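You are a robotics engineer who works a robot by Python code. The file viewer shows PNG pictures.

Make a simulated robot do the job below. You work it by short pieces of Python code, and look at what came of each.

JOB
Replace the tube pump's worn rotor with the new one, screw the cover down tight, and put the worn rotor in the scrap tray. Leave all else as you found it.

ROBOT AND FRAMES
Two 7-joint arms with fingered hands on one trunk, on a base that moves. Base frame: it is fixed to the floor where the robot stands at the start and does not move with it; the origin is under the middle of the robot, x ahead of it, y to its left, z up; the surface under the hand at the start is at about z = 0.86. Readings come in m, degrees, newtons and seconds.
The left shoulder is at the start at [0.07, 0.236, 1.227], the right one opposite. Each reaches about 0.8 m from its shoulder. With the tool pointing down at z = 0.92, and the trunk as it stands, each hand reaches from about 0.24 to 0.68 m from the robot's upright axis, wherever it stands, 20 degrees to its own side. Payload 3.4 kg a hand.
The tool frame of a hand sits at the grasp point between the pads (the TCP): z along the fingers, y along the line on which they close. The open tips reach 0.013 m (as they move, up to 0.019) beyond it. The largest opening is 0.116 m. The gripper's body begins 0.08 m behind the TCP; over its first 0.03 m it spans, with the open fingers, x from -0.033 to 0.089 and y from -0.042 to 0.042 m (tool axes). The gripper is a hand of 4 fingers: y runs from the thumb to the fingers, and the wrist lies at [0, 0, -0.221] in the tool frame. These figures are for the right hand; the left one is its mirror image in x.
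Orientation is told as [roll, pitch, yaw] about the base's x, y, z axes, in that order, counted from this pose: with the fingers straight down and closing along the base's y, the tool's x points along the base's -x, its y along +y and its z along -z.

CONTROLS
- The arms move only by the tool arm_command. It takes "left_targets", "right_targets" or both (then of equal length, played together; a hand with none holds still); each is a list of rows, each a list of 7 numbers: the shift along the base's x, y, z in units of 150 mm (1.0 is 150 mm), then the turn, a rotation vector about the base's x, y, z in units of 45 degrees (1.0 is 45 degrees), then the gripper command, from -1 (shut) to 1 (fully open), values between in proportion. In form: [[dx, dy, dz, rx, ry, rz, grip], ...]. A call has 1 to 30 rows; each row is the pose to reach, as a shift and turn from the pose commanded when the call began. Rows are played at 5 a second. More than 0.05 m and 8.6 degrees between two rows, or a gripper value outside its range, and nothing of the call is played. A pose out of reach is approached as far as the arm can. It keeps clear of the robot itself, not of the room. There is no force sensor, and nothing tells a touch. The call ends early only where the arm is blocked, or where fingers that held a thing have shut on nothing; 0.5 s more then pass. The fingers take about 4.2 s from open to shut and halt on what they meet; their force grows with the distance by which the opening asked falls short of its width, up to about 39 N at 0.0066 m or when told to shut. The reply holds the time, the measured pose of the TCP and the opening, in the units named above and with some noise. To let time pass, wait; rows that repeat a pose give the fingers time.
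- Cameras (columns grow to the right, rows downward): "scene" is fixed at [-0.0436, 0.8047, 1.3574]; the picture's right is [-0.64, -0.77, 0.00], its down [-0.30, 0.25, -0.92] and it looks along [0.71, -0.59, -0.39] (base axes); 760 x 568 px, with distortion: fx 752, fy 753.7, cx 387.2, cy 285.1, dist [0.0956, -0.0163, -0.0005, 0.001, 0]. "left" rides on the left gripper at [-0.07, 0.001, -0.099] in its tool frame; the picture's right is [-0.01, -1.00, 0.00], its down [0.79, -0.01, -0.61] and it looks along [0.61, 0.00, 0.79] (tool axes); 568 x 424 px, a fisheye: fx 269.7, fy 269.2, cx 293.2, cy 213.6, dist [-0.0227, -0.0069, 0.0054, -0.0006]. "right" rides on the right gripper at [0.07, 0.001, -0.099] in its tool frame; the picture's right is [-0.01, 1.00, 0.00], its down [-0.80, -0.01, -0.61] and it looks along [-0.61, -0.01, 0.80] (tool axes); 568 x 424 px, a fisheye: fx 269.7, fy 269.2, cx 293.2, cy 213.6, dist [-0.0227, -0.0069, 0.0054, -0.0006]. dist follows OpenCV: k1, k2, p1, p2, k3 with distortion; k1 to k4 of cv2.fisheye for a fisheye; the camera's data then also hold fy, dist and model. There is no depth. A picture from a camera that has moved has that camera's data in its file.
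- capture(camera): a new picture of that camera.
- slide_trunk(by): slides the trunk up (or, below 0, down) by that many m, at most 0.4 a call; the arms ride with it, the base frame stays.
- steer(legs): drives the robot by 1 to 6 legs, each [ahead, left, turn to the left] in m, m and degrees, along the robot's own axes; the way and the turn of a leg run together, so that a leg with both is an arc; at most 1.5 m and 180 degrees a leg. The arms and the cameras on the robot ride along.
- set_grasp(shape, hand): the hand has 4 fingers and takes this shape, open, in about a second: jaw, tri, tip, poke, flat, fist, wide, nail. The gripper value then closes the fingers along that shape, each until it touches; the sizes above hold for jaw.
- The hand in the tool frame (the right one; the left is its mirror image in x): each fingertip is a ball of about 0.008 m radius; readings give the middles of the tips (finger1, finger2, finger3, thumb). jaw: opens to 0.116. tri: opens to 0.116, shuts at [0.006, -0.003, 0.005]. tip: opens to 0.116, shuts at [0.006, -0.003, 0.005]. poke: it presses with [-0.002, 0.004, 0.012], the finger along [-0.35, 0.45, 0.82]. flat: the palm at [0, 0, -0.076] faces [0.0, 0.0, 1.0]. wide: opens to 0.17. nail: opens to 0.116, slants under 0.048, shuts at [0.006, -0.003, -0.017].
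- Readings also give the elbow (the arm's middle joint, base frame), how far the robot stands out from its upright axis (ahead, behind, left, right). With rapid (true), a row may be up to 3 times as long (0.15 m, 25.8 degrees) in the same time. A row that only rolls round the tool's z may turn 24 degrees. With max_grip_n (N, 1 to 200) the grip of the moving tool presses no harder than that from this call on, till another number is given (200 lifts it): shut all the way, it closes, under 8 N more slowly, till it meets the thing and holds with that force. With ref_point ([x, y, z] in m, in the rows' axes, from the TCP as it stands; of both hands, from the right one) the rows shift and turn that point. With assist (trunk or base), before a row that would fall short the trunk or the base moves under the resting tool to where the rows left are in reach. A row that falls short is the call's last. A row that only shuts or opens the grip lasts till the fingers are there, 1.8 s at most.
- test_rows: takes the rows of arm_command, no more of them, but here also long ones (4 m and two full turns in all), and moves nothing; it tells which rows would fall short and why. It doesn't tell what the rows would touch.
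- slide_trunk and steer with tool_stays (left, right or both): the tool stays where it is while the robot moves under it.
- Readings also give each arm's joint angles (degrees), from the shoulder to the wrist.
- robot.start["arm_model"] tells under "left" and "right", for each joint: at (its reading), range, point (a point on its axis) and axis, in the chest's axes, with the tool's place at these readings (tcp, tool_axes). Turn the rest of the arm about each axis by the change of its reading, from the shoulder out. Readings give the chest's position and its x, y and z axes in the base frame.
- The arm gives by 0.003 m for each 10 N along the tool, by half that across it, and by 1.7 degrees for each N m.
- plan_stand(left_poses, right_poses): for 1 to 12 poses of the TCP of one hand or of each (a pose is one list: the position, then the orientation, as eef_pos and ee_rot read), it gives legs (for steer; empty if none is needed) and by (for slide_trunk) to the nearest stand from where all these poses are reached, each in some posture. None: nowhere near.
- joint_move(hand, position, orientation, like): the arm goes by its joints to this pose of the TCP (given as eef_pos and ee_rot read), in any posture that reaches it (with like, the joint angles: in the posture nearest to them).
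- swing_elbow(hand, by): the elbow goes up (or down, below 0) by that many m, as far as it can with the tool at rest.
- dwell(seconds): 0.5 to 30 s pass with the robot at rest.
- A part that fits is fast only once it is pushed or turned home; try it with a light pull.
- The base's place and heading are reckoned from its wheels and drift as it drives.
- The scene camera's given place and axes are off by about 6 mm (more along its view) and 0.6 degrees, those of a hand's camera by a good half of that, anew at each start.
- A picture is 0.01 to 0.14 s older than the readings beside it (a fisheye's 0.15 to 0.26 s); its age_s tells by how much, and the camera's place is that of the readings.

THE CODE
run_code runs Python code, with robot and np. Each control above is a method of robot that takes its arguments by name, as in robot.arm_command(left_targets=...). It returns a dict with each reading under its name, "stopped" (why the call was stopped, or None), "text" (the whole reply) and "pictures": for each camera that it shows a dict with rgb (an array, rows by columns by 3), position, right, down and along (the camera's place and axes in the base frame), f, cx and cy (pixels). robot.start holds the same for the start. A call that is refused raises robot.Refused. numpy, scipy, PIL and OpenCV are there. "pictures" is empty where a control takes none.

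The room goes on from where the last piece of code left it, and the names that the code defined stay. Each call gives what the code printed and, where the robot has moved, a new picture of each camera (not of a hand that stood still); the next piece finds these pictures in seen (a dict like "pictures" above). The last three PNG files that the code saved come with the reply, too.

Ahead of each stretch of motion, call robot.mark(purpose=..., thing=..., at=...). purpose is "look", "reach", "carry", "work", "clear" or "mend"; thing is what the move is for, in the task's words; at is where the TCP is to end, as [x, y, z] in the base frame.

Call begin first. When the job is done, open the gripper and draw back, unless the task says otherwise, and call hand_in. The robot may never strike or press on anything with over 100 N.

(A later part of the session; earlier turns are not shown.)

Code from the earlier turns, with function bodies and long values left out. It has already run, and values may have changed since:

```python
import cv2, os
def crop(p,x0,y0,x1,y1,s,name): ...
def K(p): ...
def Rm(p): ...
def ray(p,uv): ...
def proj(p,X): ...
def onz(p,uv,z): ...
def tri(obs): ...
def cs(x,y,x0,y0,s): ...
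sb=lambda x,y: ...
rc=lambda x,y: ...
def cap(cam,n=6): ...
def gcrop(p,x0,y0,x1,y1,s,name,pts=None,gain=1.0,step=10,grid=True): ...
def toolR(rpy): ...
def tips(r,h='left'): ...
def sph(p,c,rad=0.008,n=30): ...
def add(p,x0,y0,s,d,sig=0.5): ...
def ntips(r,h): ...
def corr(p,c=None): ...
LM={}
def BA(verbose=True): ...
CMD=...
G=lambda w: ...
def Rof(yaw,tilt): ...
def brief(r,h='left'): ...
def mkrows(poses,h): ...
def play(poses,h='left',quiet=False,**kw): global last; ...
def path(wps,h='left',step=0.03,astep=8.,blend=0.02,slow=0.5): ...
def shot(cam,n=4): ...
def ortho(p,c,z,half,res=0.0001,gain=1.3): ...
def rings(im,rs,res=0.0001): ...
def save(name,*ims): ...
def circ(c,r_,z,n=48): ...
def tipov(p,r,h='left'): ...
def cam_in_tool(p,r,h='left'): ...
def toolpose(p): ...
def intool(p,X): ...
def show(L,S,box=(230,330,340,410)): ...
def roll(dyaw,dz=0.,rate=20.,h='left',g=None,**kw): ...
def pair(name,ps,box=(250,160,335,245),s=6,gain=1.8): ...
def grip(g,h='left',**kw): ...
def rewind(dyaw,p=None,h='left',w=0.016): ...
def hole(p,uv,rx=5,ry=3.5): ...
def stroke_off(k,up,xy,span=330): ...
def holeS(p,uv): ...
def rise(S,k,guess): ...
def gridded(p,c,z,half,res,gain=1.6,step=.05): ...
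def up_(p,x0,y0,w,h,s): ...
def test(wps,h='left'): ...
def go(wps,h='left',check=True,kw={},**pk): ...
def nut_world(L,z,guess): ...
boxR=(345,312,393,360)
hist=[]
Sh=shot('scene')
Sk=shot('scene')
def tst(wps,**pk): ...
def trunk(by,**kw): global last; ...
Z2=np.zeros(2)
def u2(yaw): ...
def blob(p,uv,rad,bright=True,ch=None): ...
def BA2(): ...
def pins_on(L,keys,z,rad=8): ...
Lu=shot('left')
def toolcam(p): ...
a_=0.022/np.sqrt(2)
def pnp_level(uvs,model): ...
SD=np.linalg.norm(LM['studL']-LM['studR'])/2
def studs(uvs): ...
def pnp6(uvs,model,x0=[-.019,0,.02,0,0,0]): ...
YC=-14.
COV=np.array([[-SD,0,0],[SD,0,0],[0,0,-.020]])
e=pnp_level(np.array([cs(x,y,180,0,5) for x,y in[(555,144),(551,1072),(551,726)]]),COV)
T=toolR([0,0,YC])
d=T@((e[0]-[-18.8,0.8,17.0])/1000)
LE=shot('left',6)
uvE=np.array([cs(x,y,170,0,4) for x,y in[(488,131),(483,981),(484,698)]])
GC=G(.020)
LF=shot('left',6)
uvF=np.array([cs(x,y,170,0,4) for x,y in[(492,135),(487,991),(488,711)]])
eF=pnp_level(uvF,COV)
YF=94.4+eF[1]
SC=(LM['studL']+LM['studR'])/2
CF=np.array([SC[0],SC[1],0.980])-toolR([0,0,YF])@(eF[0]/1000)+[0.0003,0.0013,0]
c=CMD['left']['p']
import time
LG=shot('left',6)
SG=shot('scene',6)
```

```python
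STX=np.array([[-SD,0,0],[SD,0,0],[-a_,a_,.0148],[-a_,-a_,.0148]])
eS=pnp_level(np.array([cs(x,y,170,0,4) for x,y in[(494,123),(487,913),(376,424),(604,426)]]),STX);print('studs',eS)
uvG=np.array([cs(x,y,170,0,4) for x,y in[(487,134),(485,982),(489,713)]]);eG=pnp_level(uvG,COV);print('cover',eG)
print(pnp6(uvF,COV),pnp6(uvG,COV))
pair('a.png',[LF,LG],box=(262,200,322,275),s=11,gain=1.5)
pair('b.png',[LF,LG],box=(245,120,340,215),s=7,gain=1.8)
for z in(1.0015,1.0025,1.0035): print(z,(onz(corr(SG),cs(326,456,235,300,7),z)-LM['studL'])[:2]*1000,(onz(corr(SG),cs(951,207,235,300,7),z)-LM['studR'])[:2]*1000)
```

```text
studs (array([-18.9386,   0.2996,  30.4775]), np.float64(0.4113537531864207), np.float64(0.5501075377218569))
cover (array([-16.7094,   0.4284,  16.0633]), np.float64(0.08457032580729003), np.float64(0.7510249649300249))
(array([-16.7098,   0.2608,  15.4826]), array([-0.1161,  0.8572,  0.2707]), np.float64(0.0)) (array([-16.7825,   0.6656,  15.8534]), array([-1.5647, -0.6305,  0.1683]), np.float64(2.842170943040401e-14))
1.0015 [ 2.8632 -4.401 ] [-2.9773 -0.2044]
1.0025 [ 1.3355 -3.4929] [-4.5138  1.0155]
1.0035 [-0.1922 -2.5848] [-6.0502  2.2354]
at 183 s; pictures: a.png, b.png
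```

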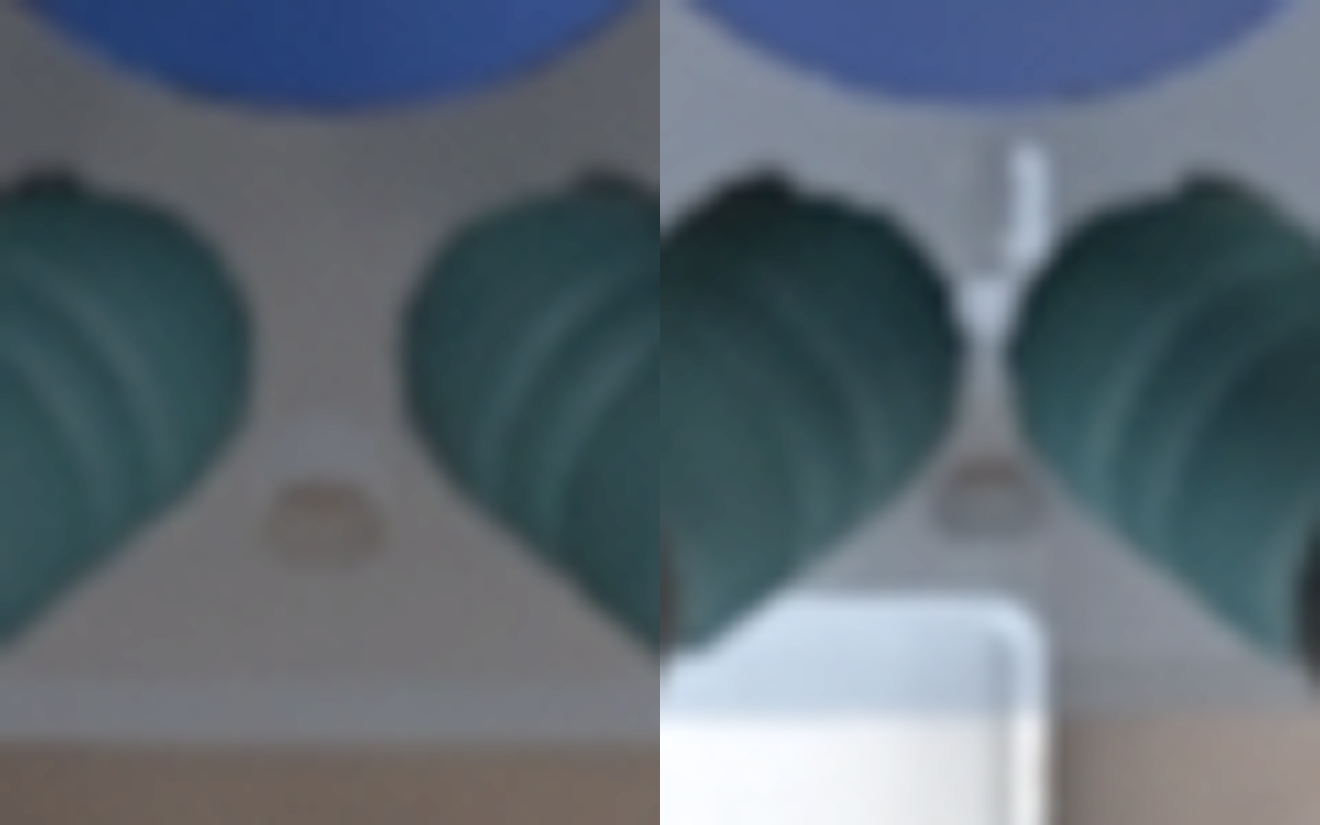

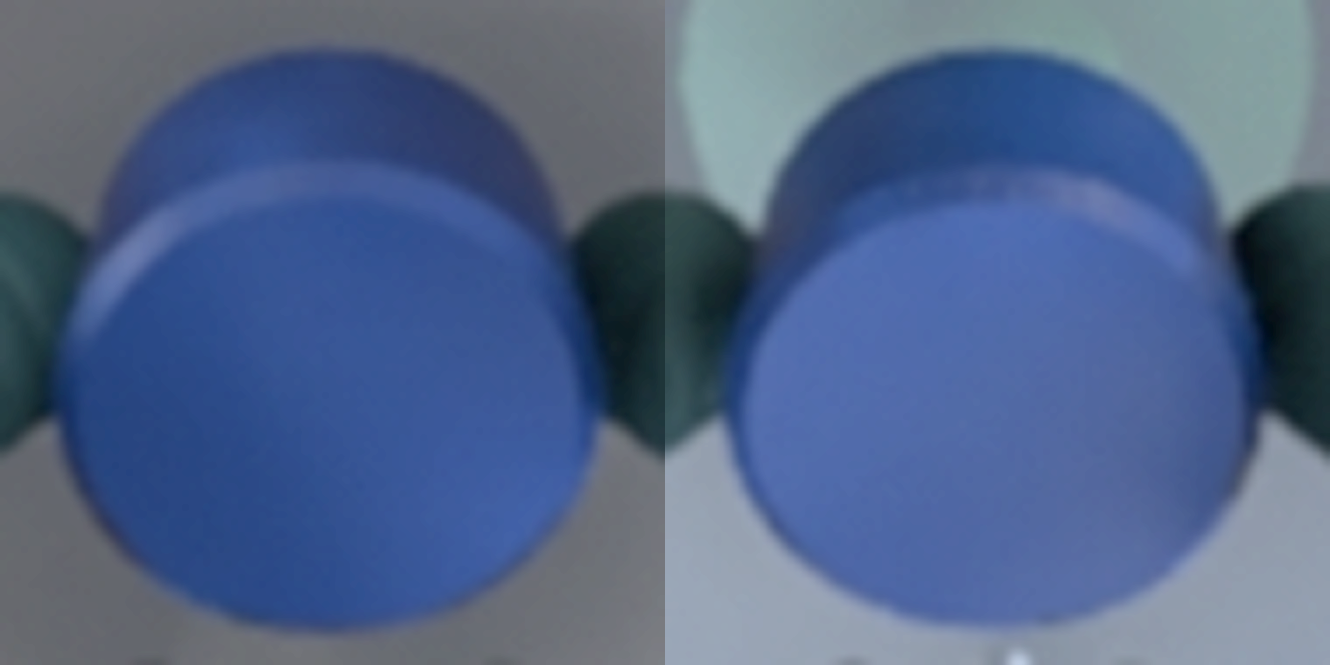

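```python
c=CMD['left']['p'];YF2=YF-.2
r=play([(c+[.0001,.0016,-.002],YF2,Z2,GC),(c+[.0001,.0021,-.0042],YF2,Z2,GC),(c+[.0001,.0021,-.005],YF2,Z2,GC)])
time.sleep(.4)
LH=shot('left',6);SH=shot('scene',6);print(toolpose(LH)[0],LH['age_s'])
gcrop(LH,240,10,345,270,5,'a.png',uvG,gain=1.4);gcrop(SH,235,300,420,430,7,'b.png',gain=1.5)
```

```text
t 184.0 stopped None pos [0.4943, 0.4137, 1.0145] rot [0.0, -0.1, 94.6] w 0.0213 cmd [0.4943 0.4165 1.0142] 94.5
  tips [[-0.0189, 0.0207, 0.0049], [0.0192, 0.0086, 0.0016], [0.0187, -0.0089, 0.0011], [-0.0192, -0.0209, 0.0052]] 
  joints [-31.1, 132.9, 17.0, 84.6, -51.1, 75.2, 12.4] elbow [0.1927, 0.4324, 1.2982] chest [0.0026, 0.0009, 1.1466] [-0.0026, -0.004, 0.1]
[0.4945 0.4135 1.0149] 0.216
at 184 s; pictures: scene, left, a.png, b.png
```

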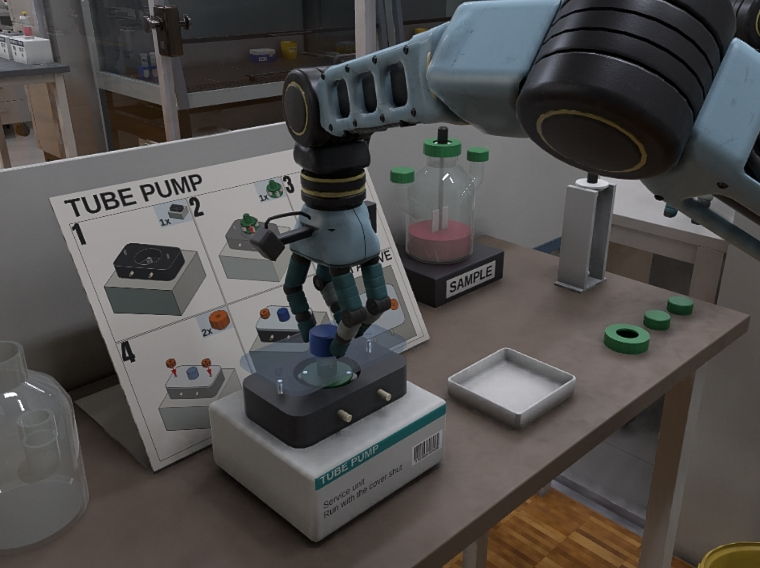

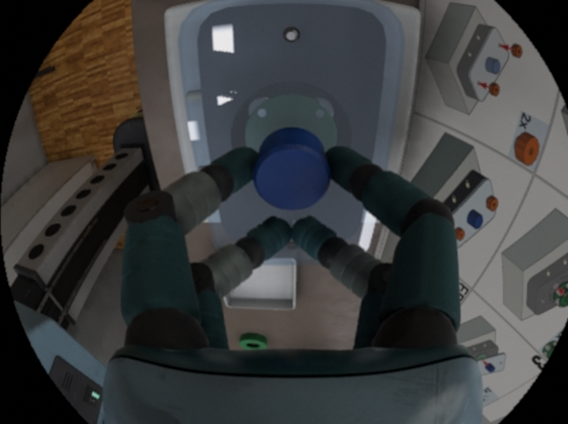

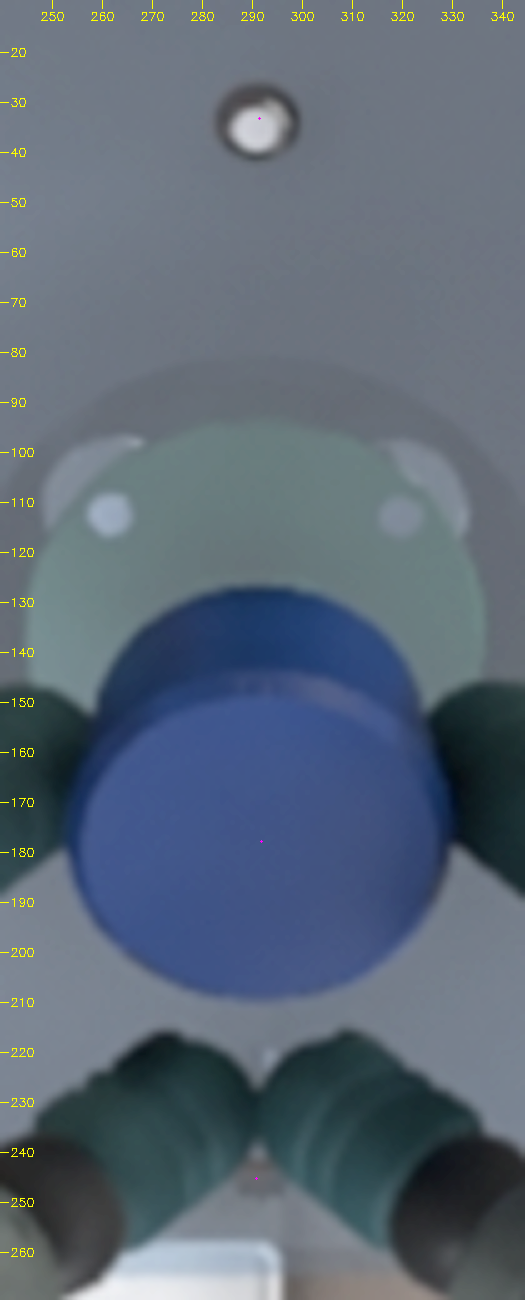

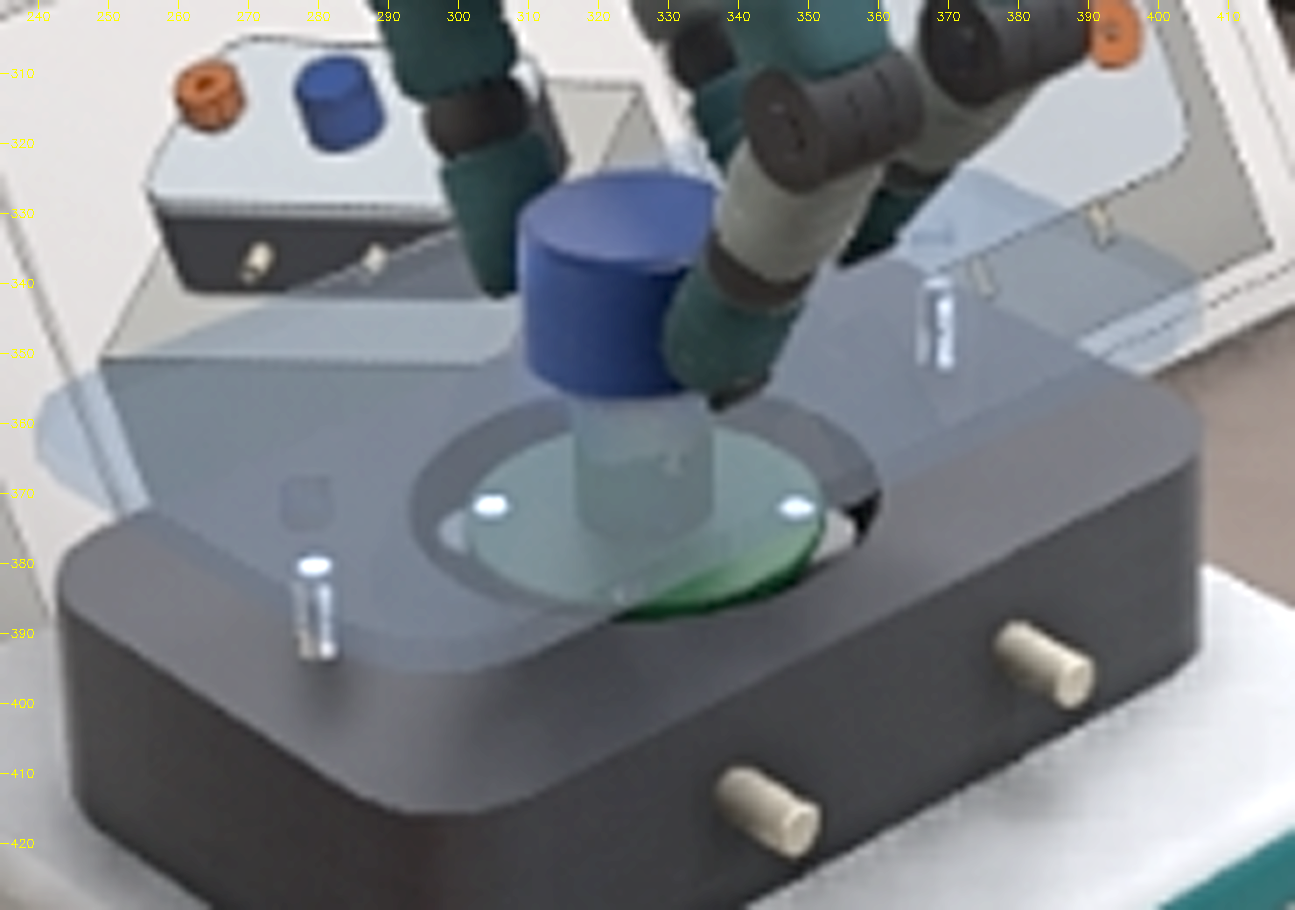

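```python
c=CMD['left']['p']
r=play([(c+[0,-.0003,dz],YF2,Z2,GC) for dz in(-.002,-.004,-.006,-.008,-.010,-.011)])
LI=shot('left',4);SI=shot('scene',4)
gcrop(LI,170,0,420,280,3,'a.png',uvG,gain=1.4);gcrop(SI,235,300,420,430,7,'b.png',gain=1.5)
```

```text
t 185.9 stopped None pos [0.4949, 0.4148, 1.0032] rot [-0.1, -0.1, 94.6] w 0.0206 cmd [0.4943 0.4162 1.0032] 94.5
  tips [[-0.0189, 0.0207, 0.0049], [0.0196, 0.0066, 0.0002], [0.0188, -0.0065, 0.0007], [-0.0192, -0.0209, 0.0052]] 
  joints [-31.9, 132.5, 16.6, 85.3, -51.6, 73.7, 12.7] elbow [0.1948, 0.4344, 1.2948] chest [0.0026, 0.0009, 1.1466] [-0.0026, -0.004, 0.1]
at 186 s; pictures: scene, left, a.png, b.png
```

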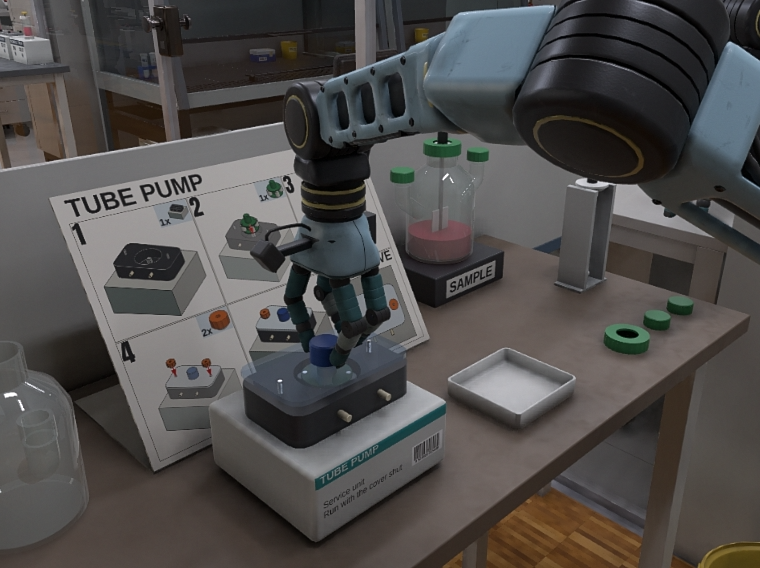

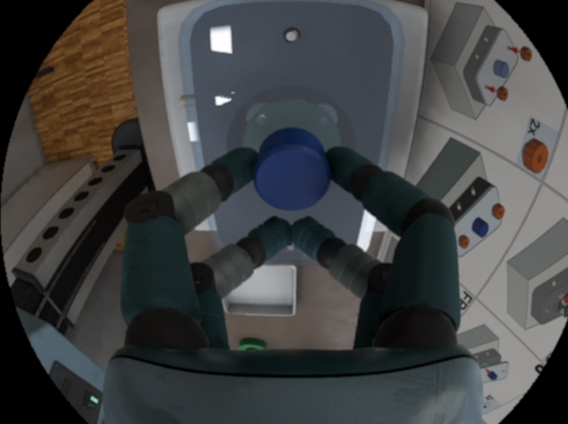

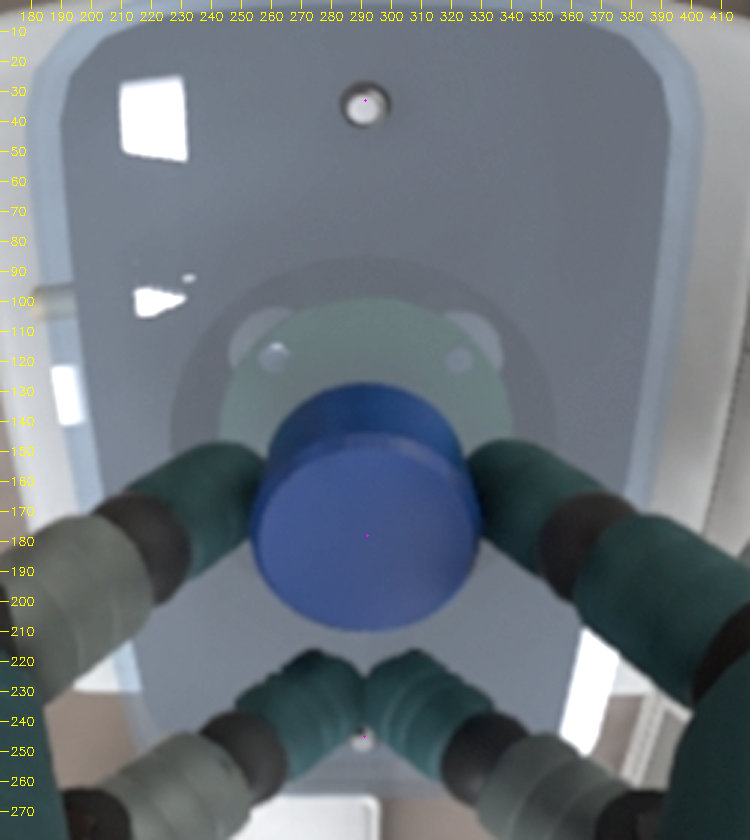

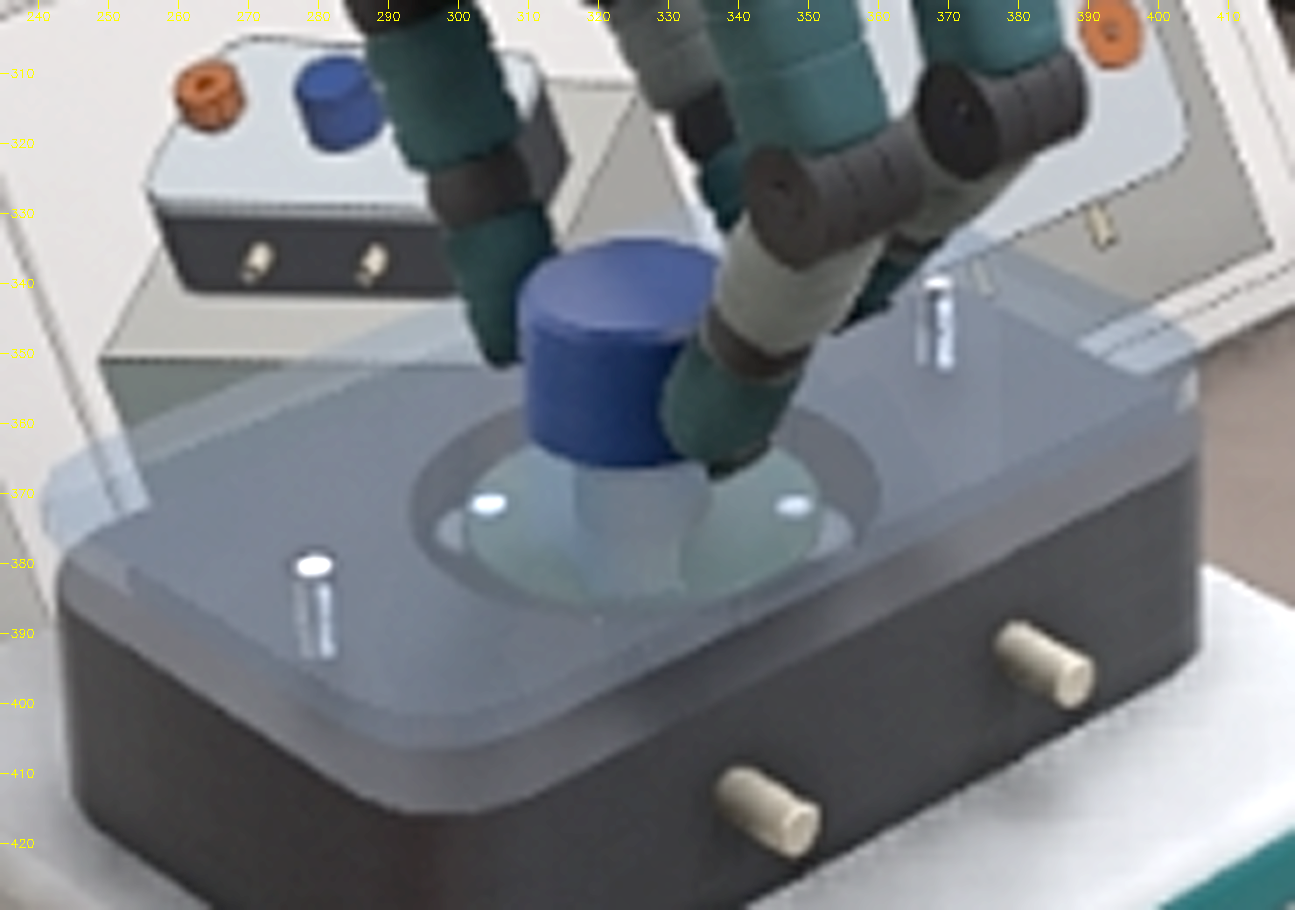

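```python
c=CMD['left']['p']
r=play([(c+[0,-.0006,dz],YF2,Z2,GC) for dz in(-.002,-.004,-.006,-.008,-.0098)])
robot.mark(purpose='clear',thing='pump cover',at=list(CMD['left']['p']))
r=grip(G(.044))
LJ=shot('left',4);SJ=shot('scene',6)
pair('a.png',[Sk,SJ],box=(235,320,415,455),s=4,gain=1.8)
```

```text
t 187.6 stopped None pos [0.4947, 0.4136, 0.9938] rot [-0.1, -0.2, 94.6] w 0.0221 cmd [0.4943 0.4156 0.9934] 94.5
  tips [[-0.0189, 0.0207, 0.0049], [0.0196, 0.0066, 0.0002], [0.0187, -0.008, 0.0014], [-0.0192, -0.0209, 0.0052]] 
  joints [-32.8, 132.5, 16.4, 85.8, -51.9, 72.3, 13.0] elbow [0.1958, 0.4285, 1.2915] chest [0.0023, 0.0007, 1.1467] [-0.0026, -0.004, 0.1]
t 189.4 stopped None pos [0.4955, 0.4135, 0.9928] rot [-0.1, -0.1, 94.6] w 0.0398 cmd [0.4943 0.4156 0.9934] 94.5
  tips [[-0.019, 0.0263, 0.0034], [0.019, 0.0256, 0.0044], [0.0194, -0.0258, 0.0043], [-0.0188, -0.0295, 0.0053]] 
  joints [-33.1, 132.5, 16.5, 85.6, -51.8, 72.3, 13.0] elbow [0.1962, 0.4302, 1.2938] chest [0.0023, 0.0009, 1.1467] [-0.0026, -0.004, 0.1]
at 189 s; pictures: scene, left, a.png
```

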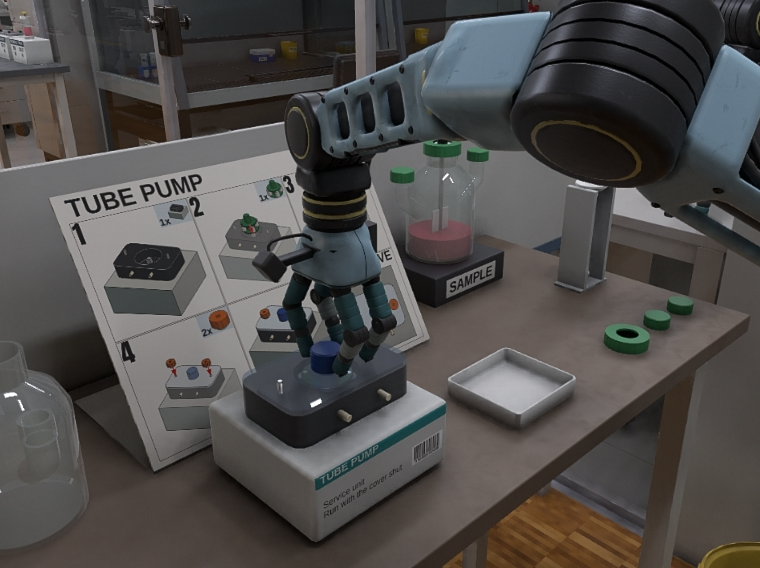

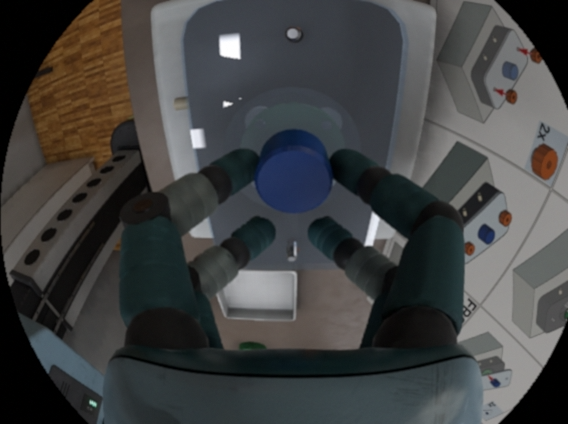

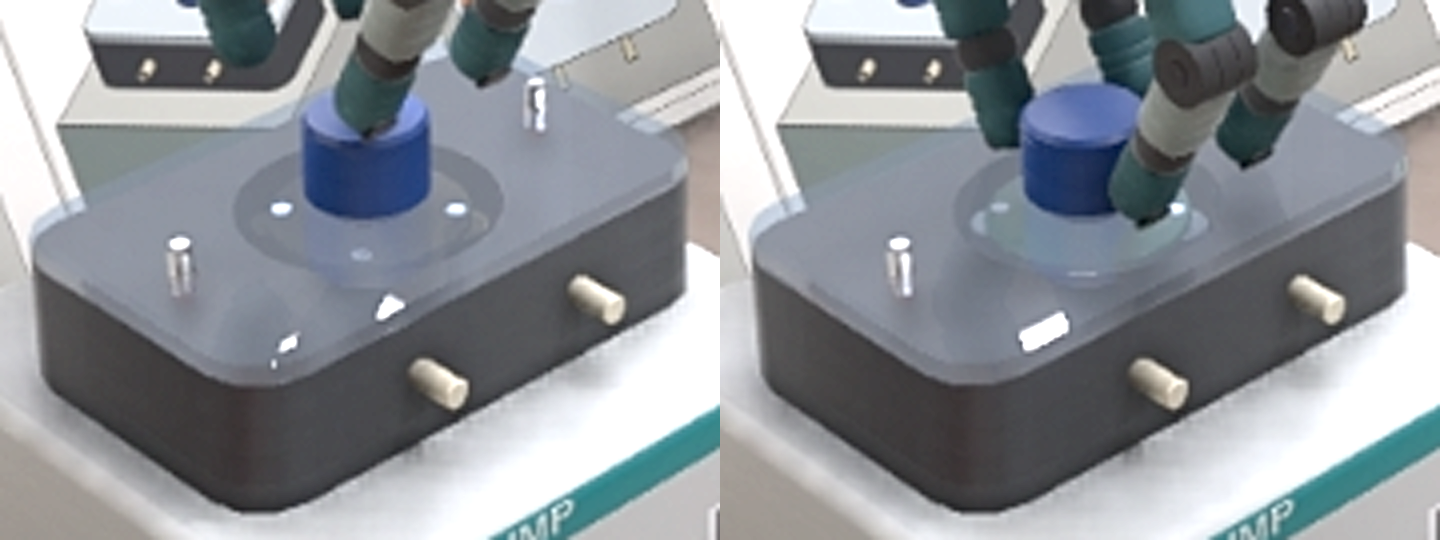

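```python
N2=np.array([0.3645,0.5501,0.8735]);N1=np.array([0.3626,0.6144,0.8735])
print([onz(corr(Lu),hole(Lu,uv,5,4),.874) for uv in[(443,192),(507,202)]])
robot.mark(purpose='reach',thing='right thumb nut',at=list(N2))
c=CMD['left']['p'];sv=dict(CMD['left'])
ps=[(c+[0,0,dz],YF2,Z2,G(.046)) for dz in(.0005,.003)]
CMD['left']=dict(sv,p=c+[0,0,.003],g=G(.046))
ps+=path([dict(p=c+[0,0,.04]),dict(p=[.44,.47,1.035],yaw=125,g=G(.03)),dict(p=[N2[0],N2[1],1.02],yaw=170,g=G(.02)),dict(p=N2+[-.001,.002,.026],yaw=184.5)],step=.028,astep=8.4,blend=.025,slow=.2);CMD['left']=sv
t=robot.test_rows(left_targets=mkrows(ps,'left'))['text'];print(len(ps),t.split('\n')[0]);assert 'every row' in t
r=play(ps)
LK=shot('left',6);SK=shot('scene',6);print(toolpose(LK)[0])
gcrop(LK,230,130,360,260,6,'a.png',gain=1.6)
```

```text
[array([0.361 , 0.6148, 0.874 ]), array([0.3608, 0.5477, 0.874 ])]
18 every row is in reach
t 193.6 stopped None pos [0.3619, 0.5507, 0.899] rot [0.0, -0.2, -175.5] w 0.0193 cmd [0.3635 0.5521 0.8995] 184.5
  tips [[-0.0189, 0.0178, 0.0044], [0.0191, 0.0176, 0.0053], [0.019, -0.0186, 0.0051], [-0.019, -0.0182, 0.0051]] 
  joints [-5.9, 122.0, -29.1, 96.4, -55.9, 56.3, 83.5] elbow [0.1085, 0.4742, 1.2788] chest [0.0031, 0.0008, 1.1454] [-0.0026, -0.004, 0.1]
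[0.3622 0.5501 0.8991]
at 194 s; pictures: scene, left, a.png
```

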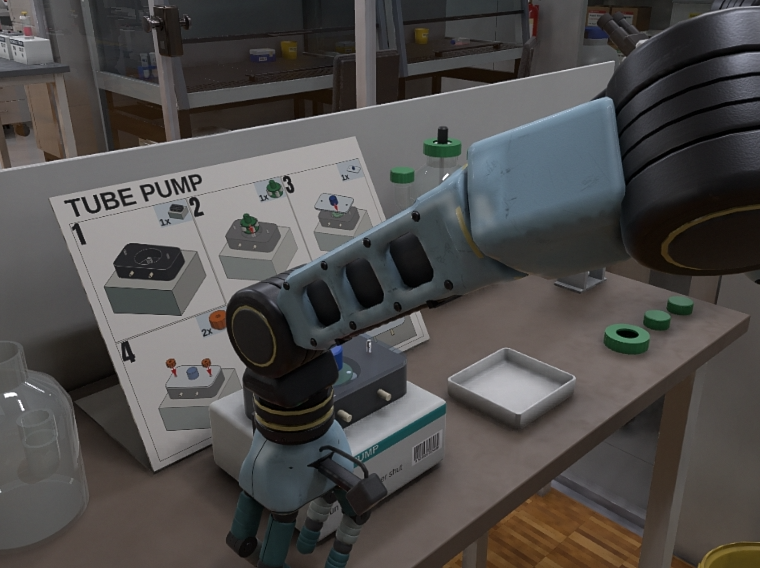

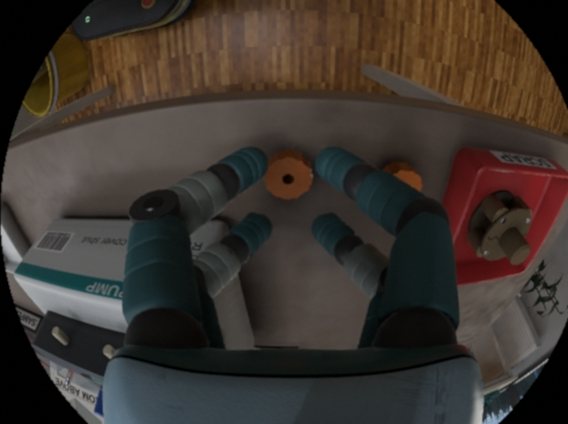

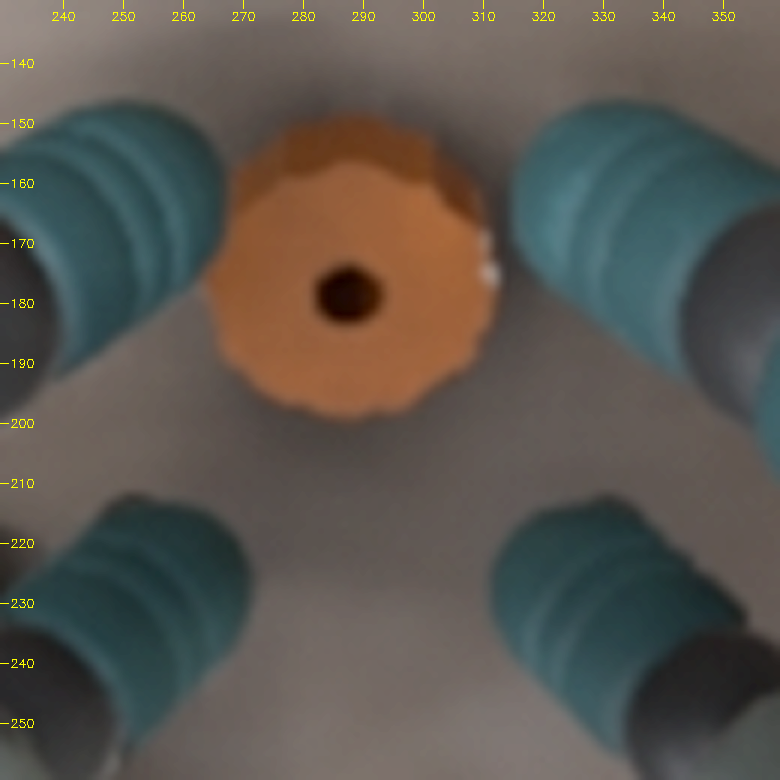

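```python
X=nut_world(LK,.874,(288,178));o=toolpose(LK)[0];print(X,intool(LK,X)*1000)
c=CMD['left']['p'];d=(X-o)[:2]*.8
r=go([dict(p=[c[0]+d[0],c[1]+d[1],0.8738],g=G(.016))],step=.012,slow=.15,check=False)
LL=shot('left',6);X=nut_world(LL,.874,(291,205));print(X,toolpose(LL)[0],intool(LL,X)*1000,hole(LL,(291,205),9,8))
gcrop(LL,230,130,360,260,6,'a.png',gain=1.6)
```

```text
[0.3628 0.5474 0.874 ] [ 0.4159  2.7418 25.0561]
4 rows
t 194.9 stopped None pos [0.3637, 0.5492, 0.8739] rot [0.0, -0.2, -175.5] w 0.0157 cmd [0.364  0.55   0.8738] 184.5
  tips [[-0.0187, 0.0165, 0.005], [0.0191, 0.0162, 0.005], [0.0186, -0.016, 0.0053], [-0.0189, -0.0166, 0.0049]] 
  joints [-9.5, 119.7, -27.7, 96.0, -57.9, 53.6, 84.8] elbow [0.1143, 0.4774, 1.2653] chest [0.0032, 0.0008, 1.1453] [-0.0026, -0.004, 0.1]
[0.3642 0.5485 0.874 ] [0.3634 0.5491 0.875 ] [0.8    0.7052 0.988 ] [290.6666 205.2261]
at 195 s; pictures: scene, left, a.png
```

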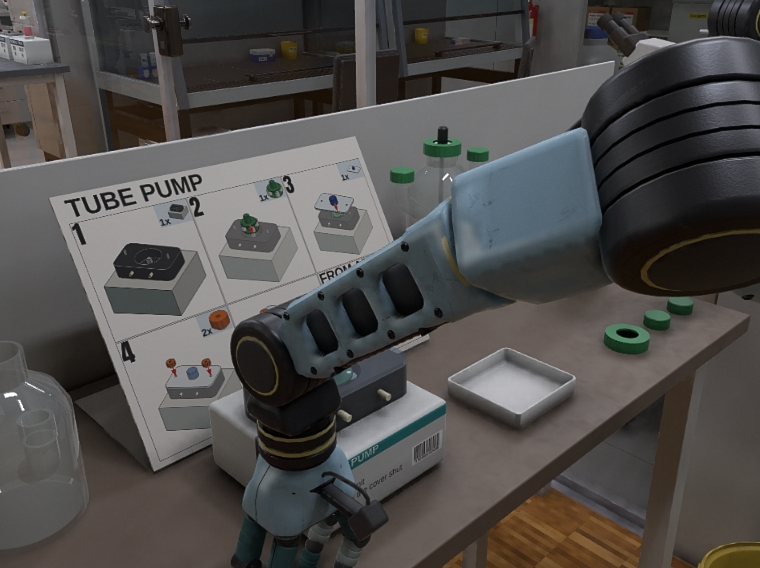

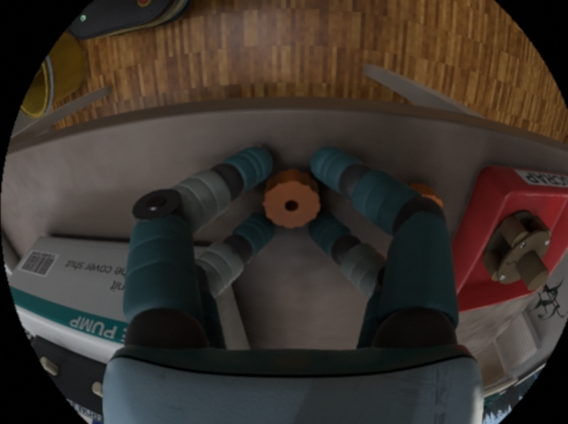

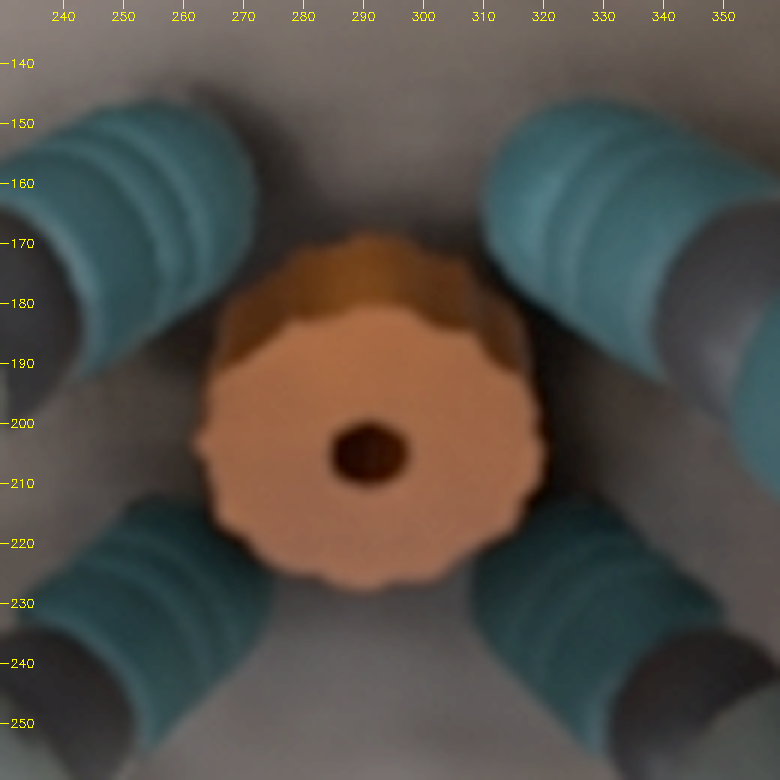

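```python
r=grip(-1.,max_grip_n=7.5);LM1=shot('left',3);h=hole(LM1,(291,205),9,8);print(h)
assert np.abs(h-[291,205.5]).max()<3.5
HR=np.array([0.4972,0.3740,1.0085])
robot.mark(purpose='carry',thing='right thumb nut onto its stud',at=[*LM['studR'][:2],1.0])
c=CMD['left']['p']
r=go([dict(p=c+[0,0,.04]),dict(p=[.372,.535,1.032],yaw=200),dict(p=HR+[0,0,.03],yaw=235),dict(p=HR)],step=.028,blend=.025,slow=.15)
LN=shot('left',6);SN=shot('scene',6);print(toolpose(LN)[0],hole(LN,(291,205),9,8))
pair('a.png',[LM1,LN],s=6)
gcrop(SN,340,305,400,362,16,'b.png',np.vstack([proj(corr(SN),LM['studR']+[0,0,z]) for z in np.arange(0,.024,.002)]),gain=1.6)
pair('c.png',[Sh,SN],box=(235,320,415,455),s=4,gain=1.8)
```

```text
t 196.2 stopped None pos [0.3641, 0.5494, 0.8736] rot [0.1, -0.2, -175.5] w 0.0 cmd [0.364  0.55   0.8738] 184.5
  tips [[-0.0191, 0.0073, 0.0048], [0.0196, 0.0063, 0.0053], [0.0184, -0.0055, 0.0037], [-0.0188, -0.0053, 0.0036]] 
  joints [-9.6, 119.7, -27.6, 95.9, -57.9, 53.6, 84.8] elbow [0.1153, 0.4802, 1.263] chest [0.0033, 0.001, 1.1453] [-0.0026, -0.004, 0.1]
[290.196  206.7835]
16 rows
t 200.0 stopped None pos [0.4975, 0.3728, 1.0086] rot [0.0, -0.4, -124.9] w 0.0 cmd [0.4972 0.374  1.0085] 235.0
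  tips [[-0.0191, 0.0073, 0.0048], [0.0196, 0.0063, 0.0053], [0.0184, -0.0055, 0.0037], [-0.0188, -0.0053, 0.0036]] 
  joints [-31.5, 138.4, 16.2, 88.6, -46.7, 70.9, 156.9] elbow [0.2032, 0.4154, 1.3102] chest [0.0037, 0.0008, 1.1467] [-0.0026, -0.004, 0.1]
[0.4968 0.3733 1.0076] [290.4288 206.9758]
at 200 s; pictures: scene, left, a.png, b.png, c.png
```

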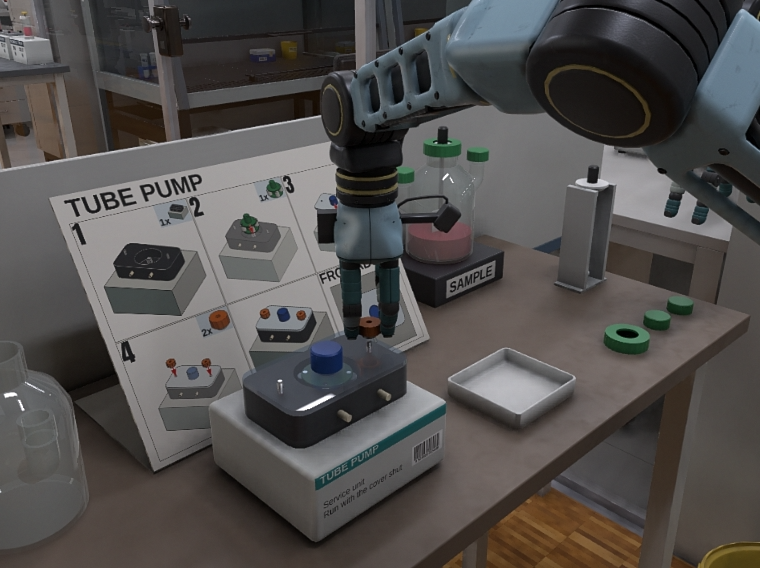

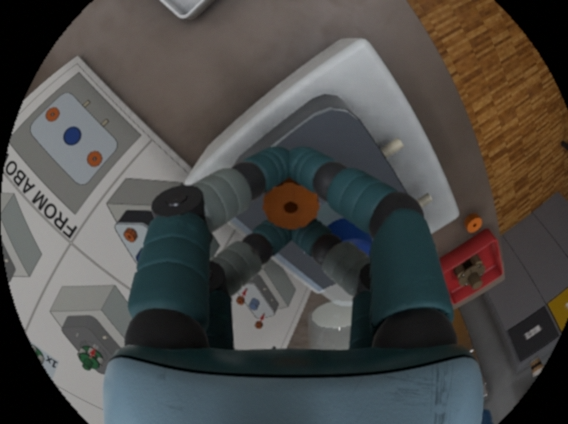

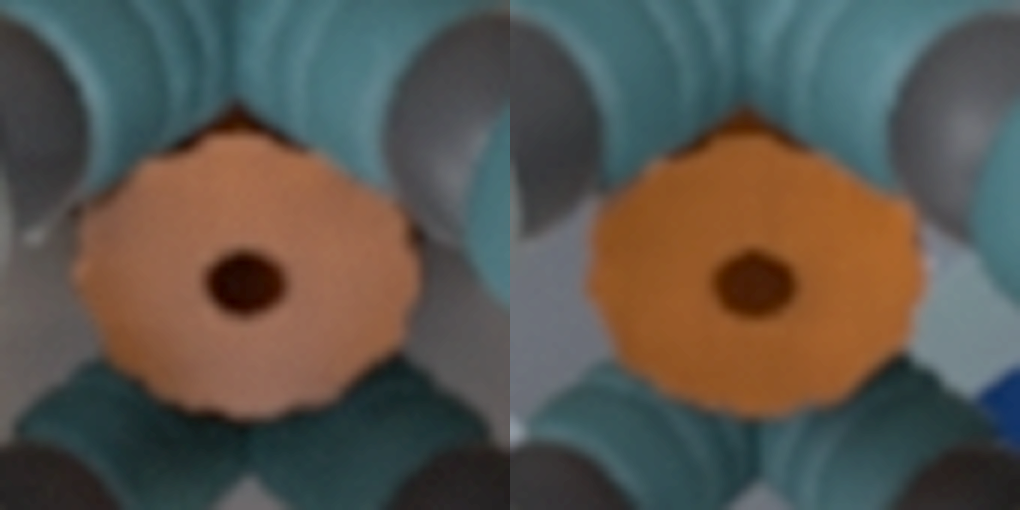

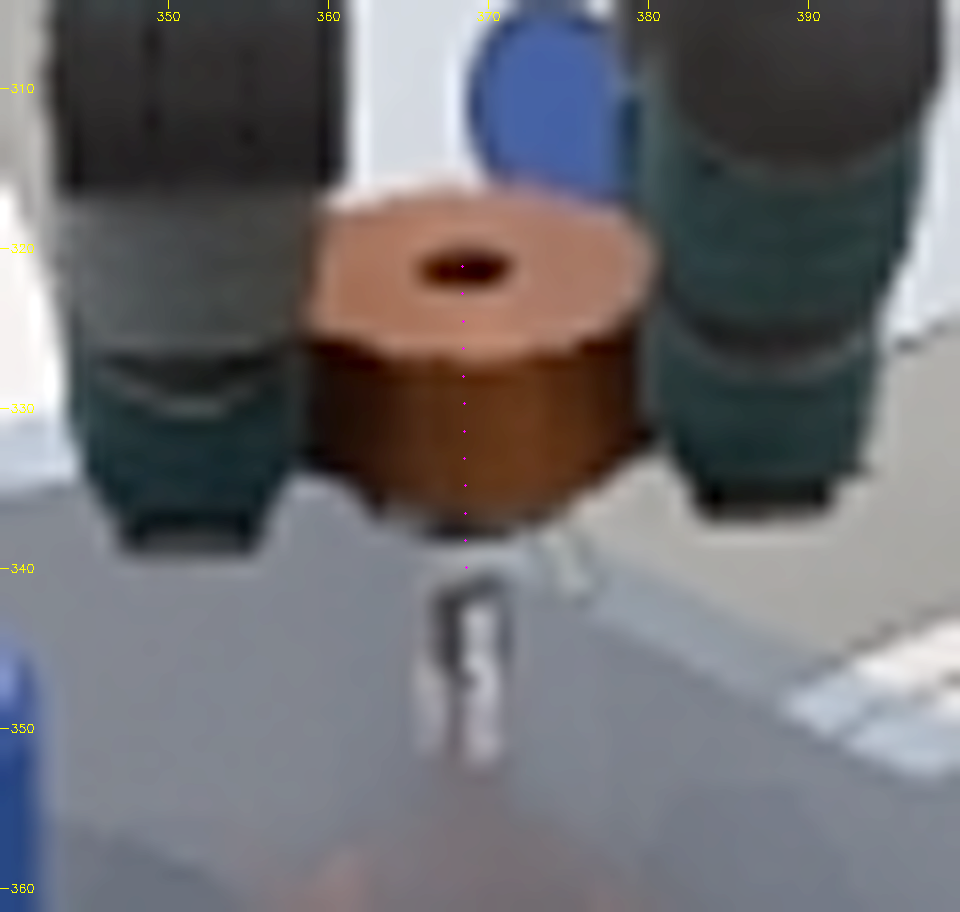

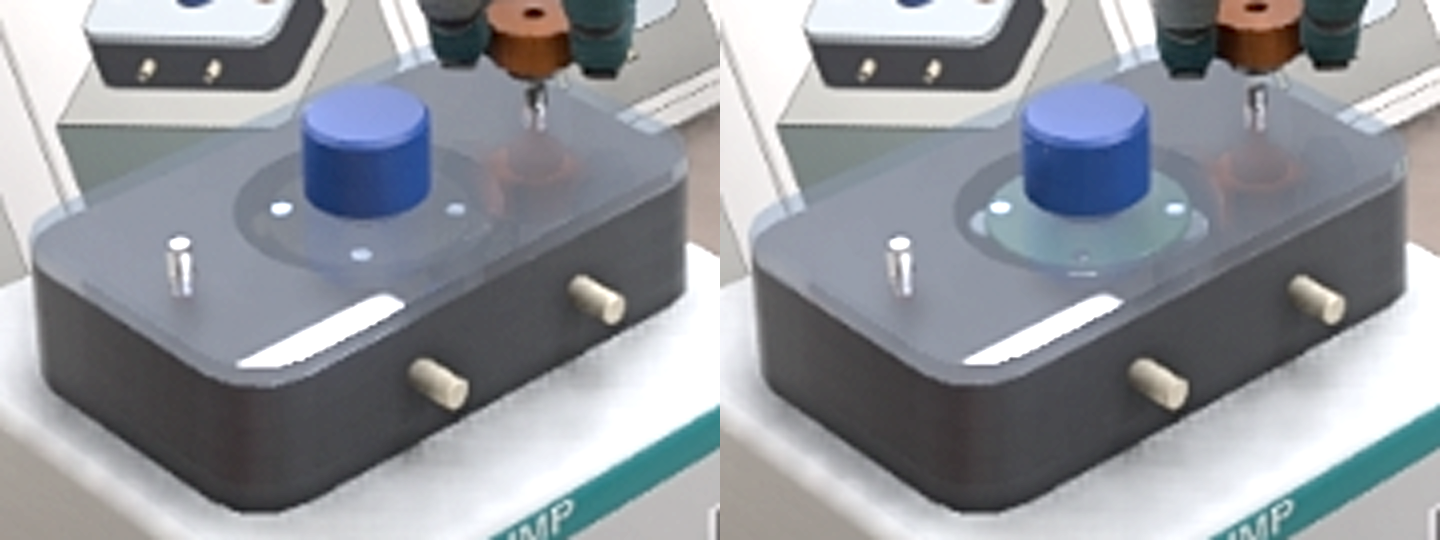

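```python
Lref=hist[-1][0]
def shift_between(A,B,c,z,half=.012,res=.0001):
    a=ortho(A,c,z,half,res).astype(np.float32).mean(2);b=ortho(B,c,z,half+.005,res).astype(np.float32).mean(2)
    m=cv2.matchTemplate(b,a,cv2.TM_CCOEFF_NORMED);_,v,_,l=cv2.minMaxLoc(m);o=(b.shape[0]-a.shape[0])/2
    return np.array([-(l[1]-o),-(l[0]-o)])*res*1000,round(v,2)
print('barb2',shift_between(Lref,LN,LM['barb2']+[.004,0,0],.9592),'head corner',shift_between(Lref,LN,[.458,.356],.975),'box corner',shift_between(Lref,LN,[.424,.338],.938))
print('nut ref',nut_world(Lref,.9996,(291,205)),'now',[nut_world(LN,z,(291,206)) for z in(1.0085,1.0095)],toolpose(Lref)[0],rise(SN,'nutR',13))
```

```text
barb2 (array([0.9, 0.1]), 0.99) head corner (array([0.1, 0.8]), 0.99) box corner (array([0.4, 1.2]), 1.0)
nut ref [0.4975 0.3721 0.9996] now [array([0.4977, 0.3732, 1.0085]), array([0.4973, 0.3727, 1.0095])] [0.4971 0.3728 0.9992] (13.89, array([ 0.33, -0.  ]))
at 200 s; pictures: none, as the robot has not moved
```

```python
c=CMD['left']['p'];y=CMD['left']['yaw']
r=play([(c+[.0002,0,dz],y,Z2,-1.) for dz in(-.002,-.004,-.006,-.008,-.0095,-.0105)])
LO=shot('left',4);SO=shot('scene',6);print(hole(LO,(291,205),9,8),rise(SO,'nutR',4.5))
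pair('a.png',[LN,LO],s=6);pair('b.png',[hist[-1][1],SO],box=boxR,s=10)
```

```text
t 202.5 stopped None pos [0.4968, 0.3723, 0.9982] rot [0.1, -0.4, -124.9] w 0.0 cmd [0.4974 0.374  0.998 ] 235.0
  tips [[-0.0187, 0.0055, 0.0038], [0.0196, 0.0063, 0.0053], [0.0184, -0.0055, 0.0037], [-0.0194, -0.0035, 0.0038]] 
  joints [-32.3, 138.3, 15.9, 89.0, -47.0, 69.6, 156.9] elbow [0.2058, 0.4095, 1.3103] chest [0.0037, 0.0005, 1.1467] [-0.0026, -0.004, 0.1]
[291.0004 206.1082] (4.26, array([ 0.22, -0.  ]))
at 202 s; pictures: scene, left, a.png, b.png
```

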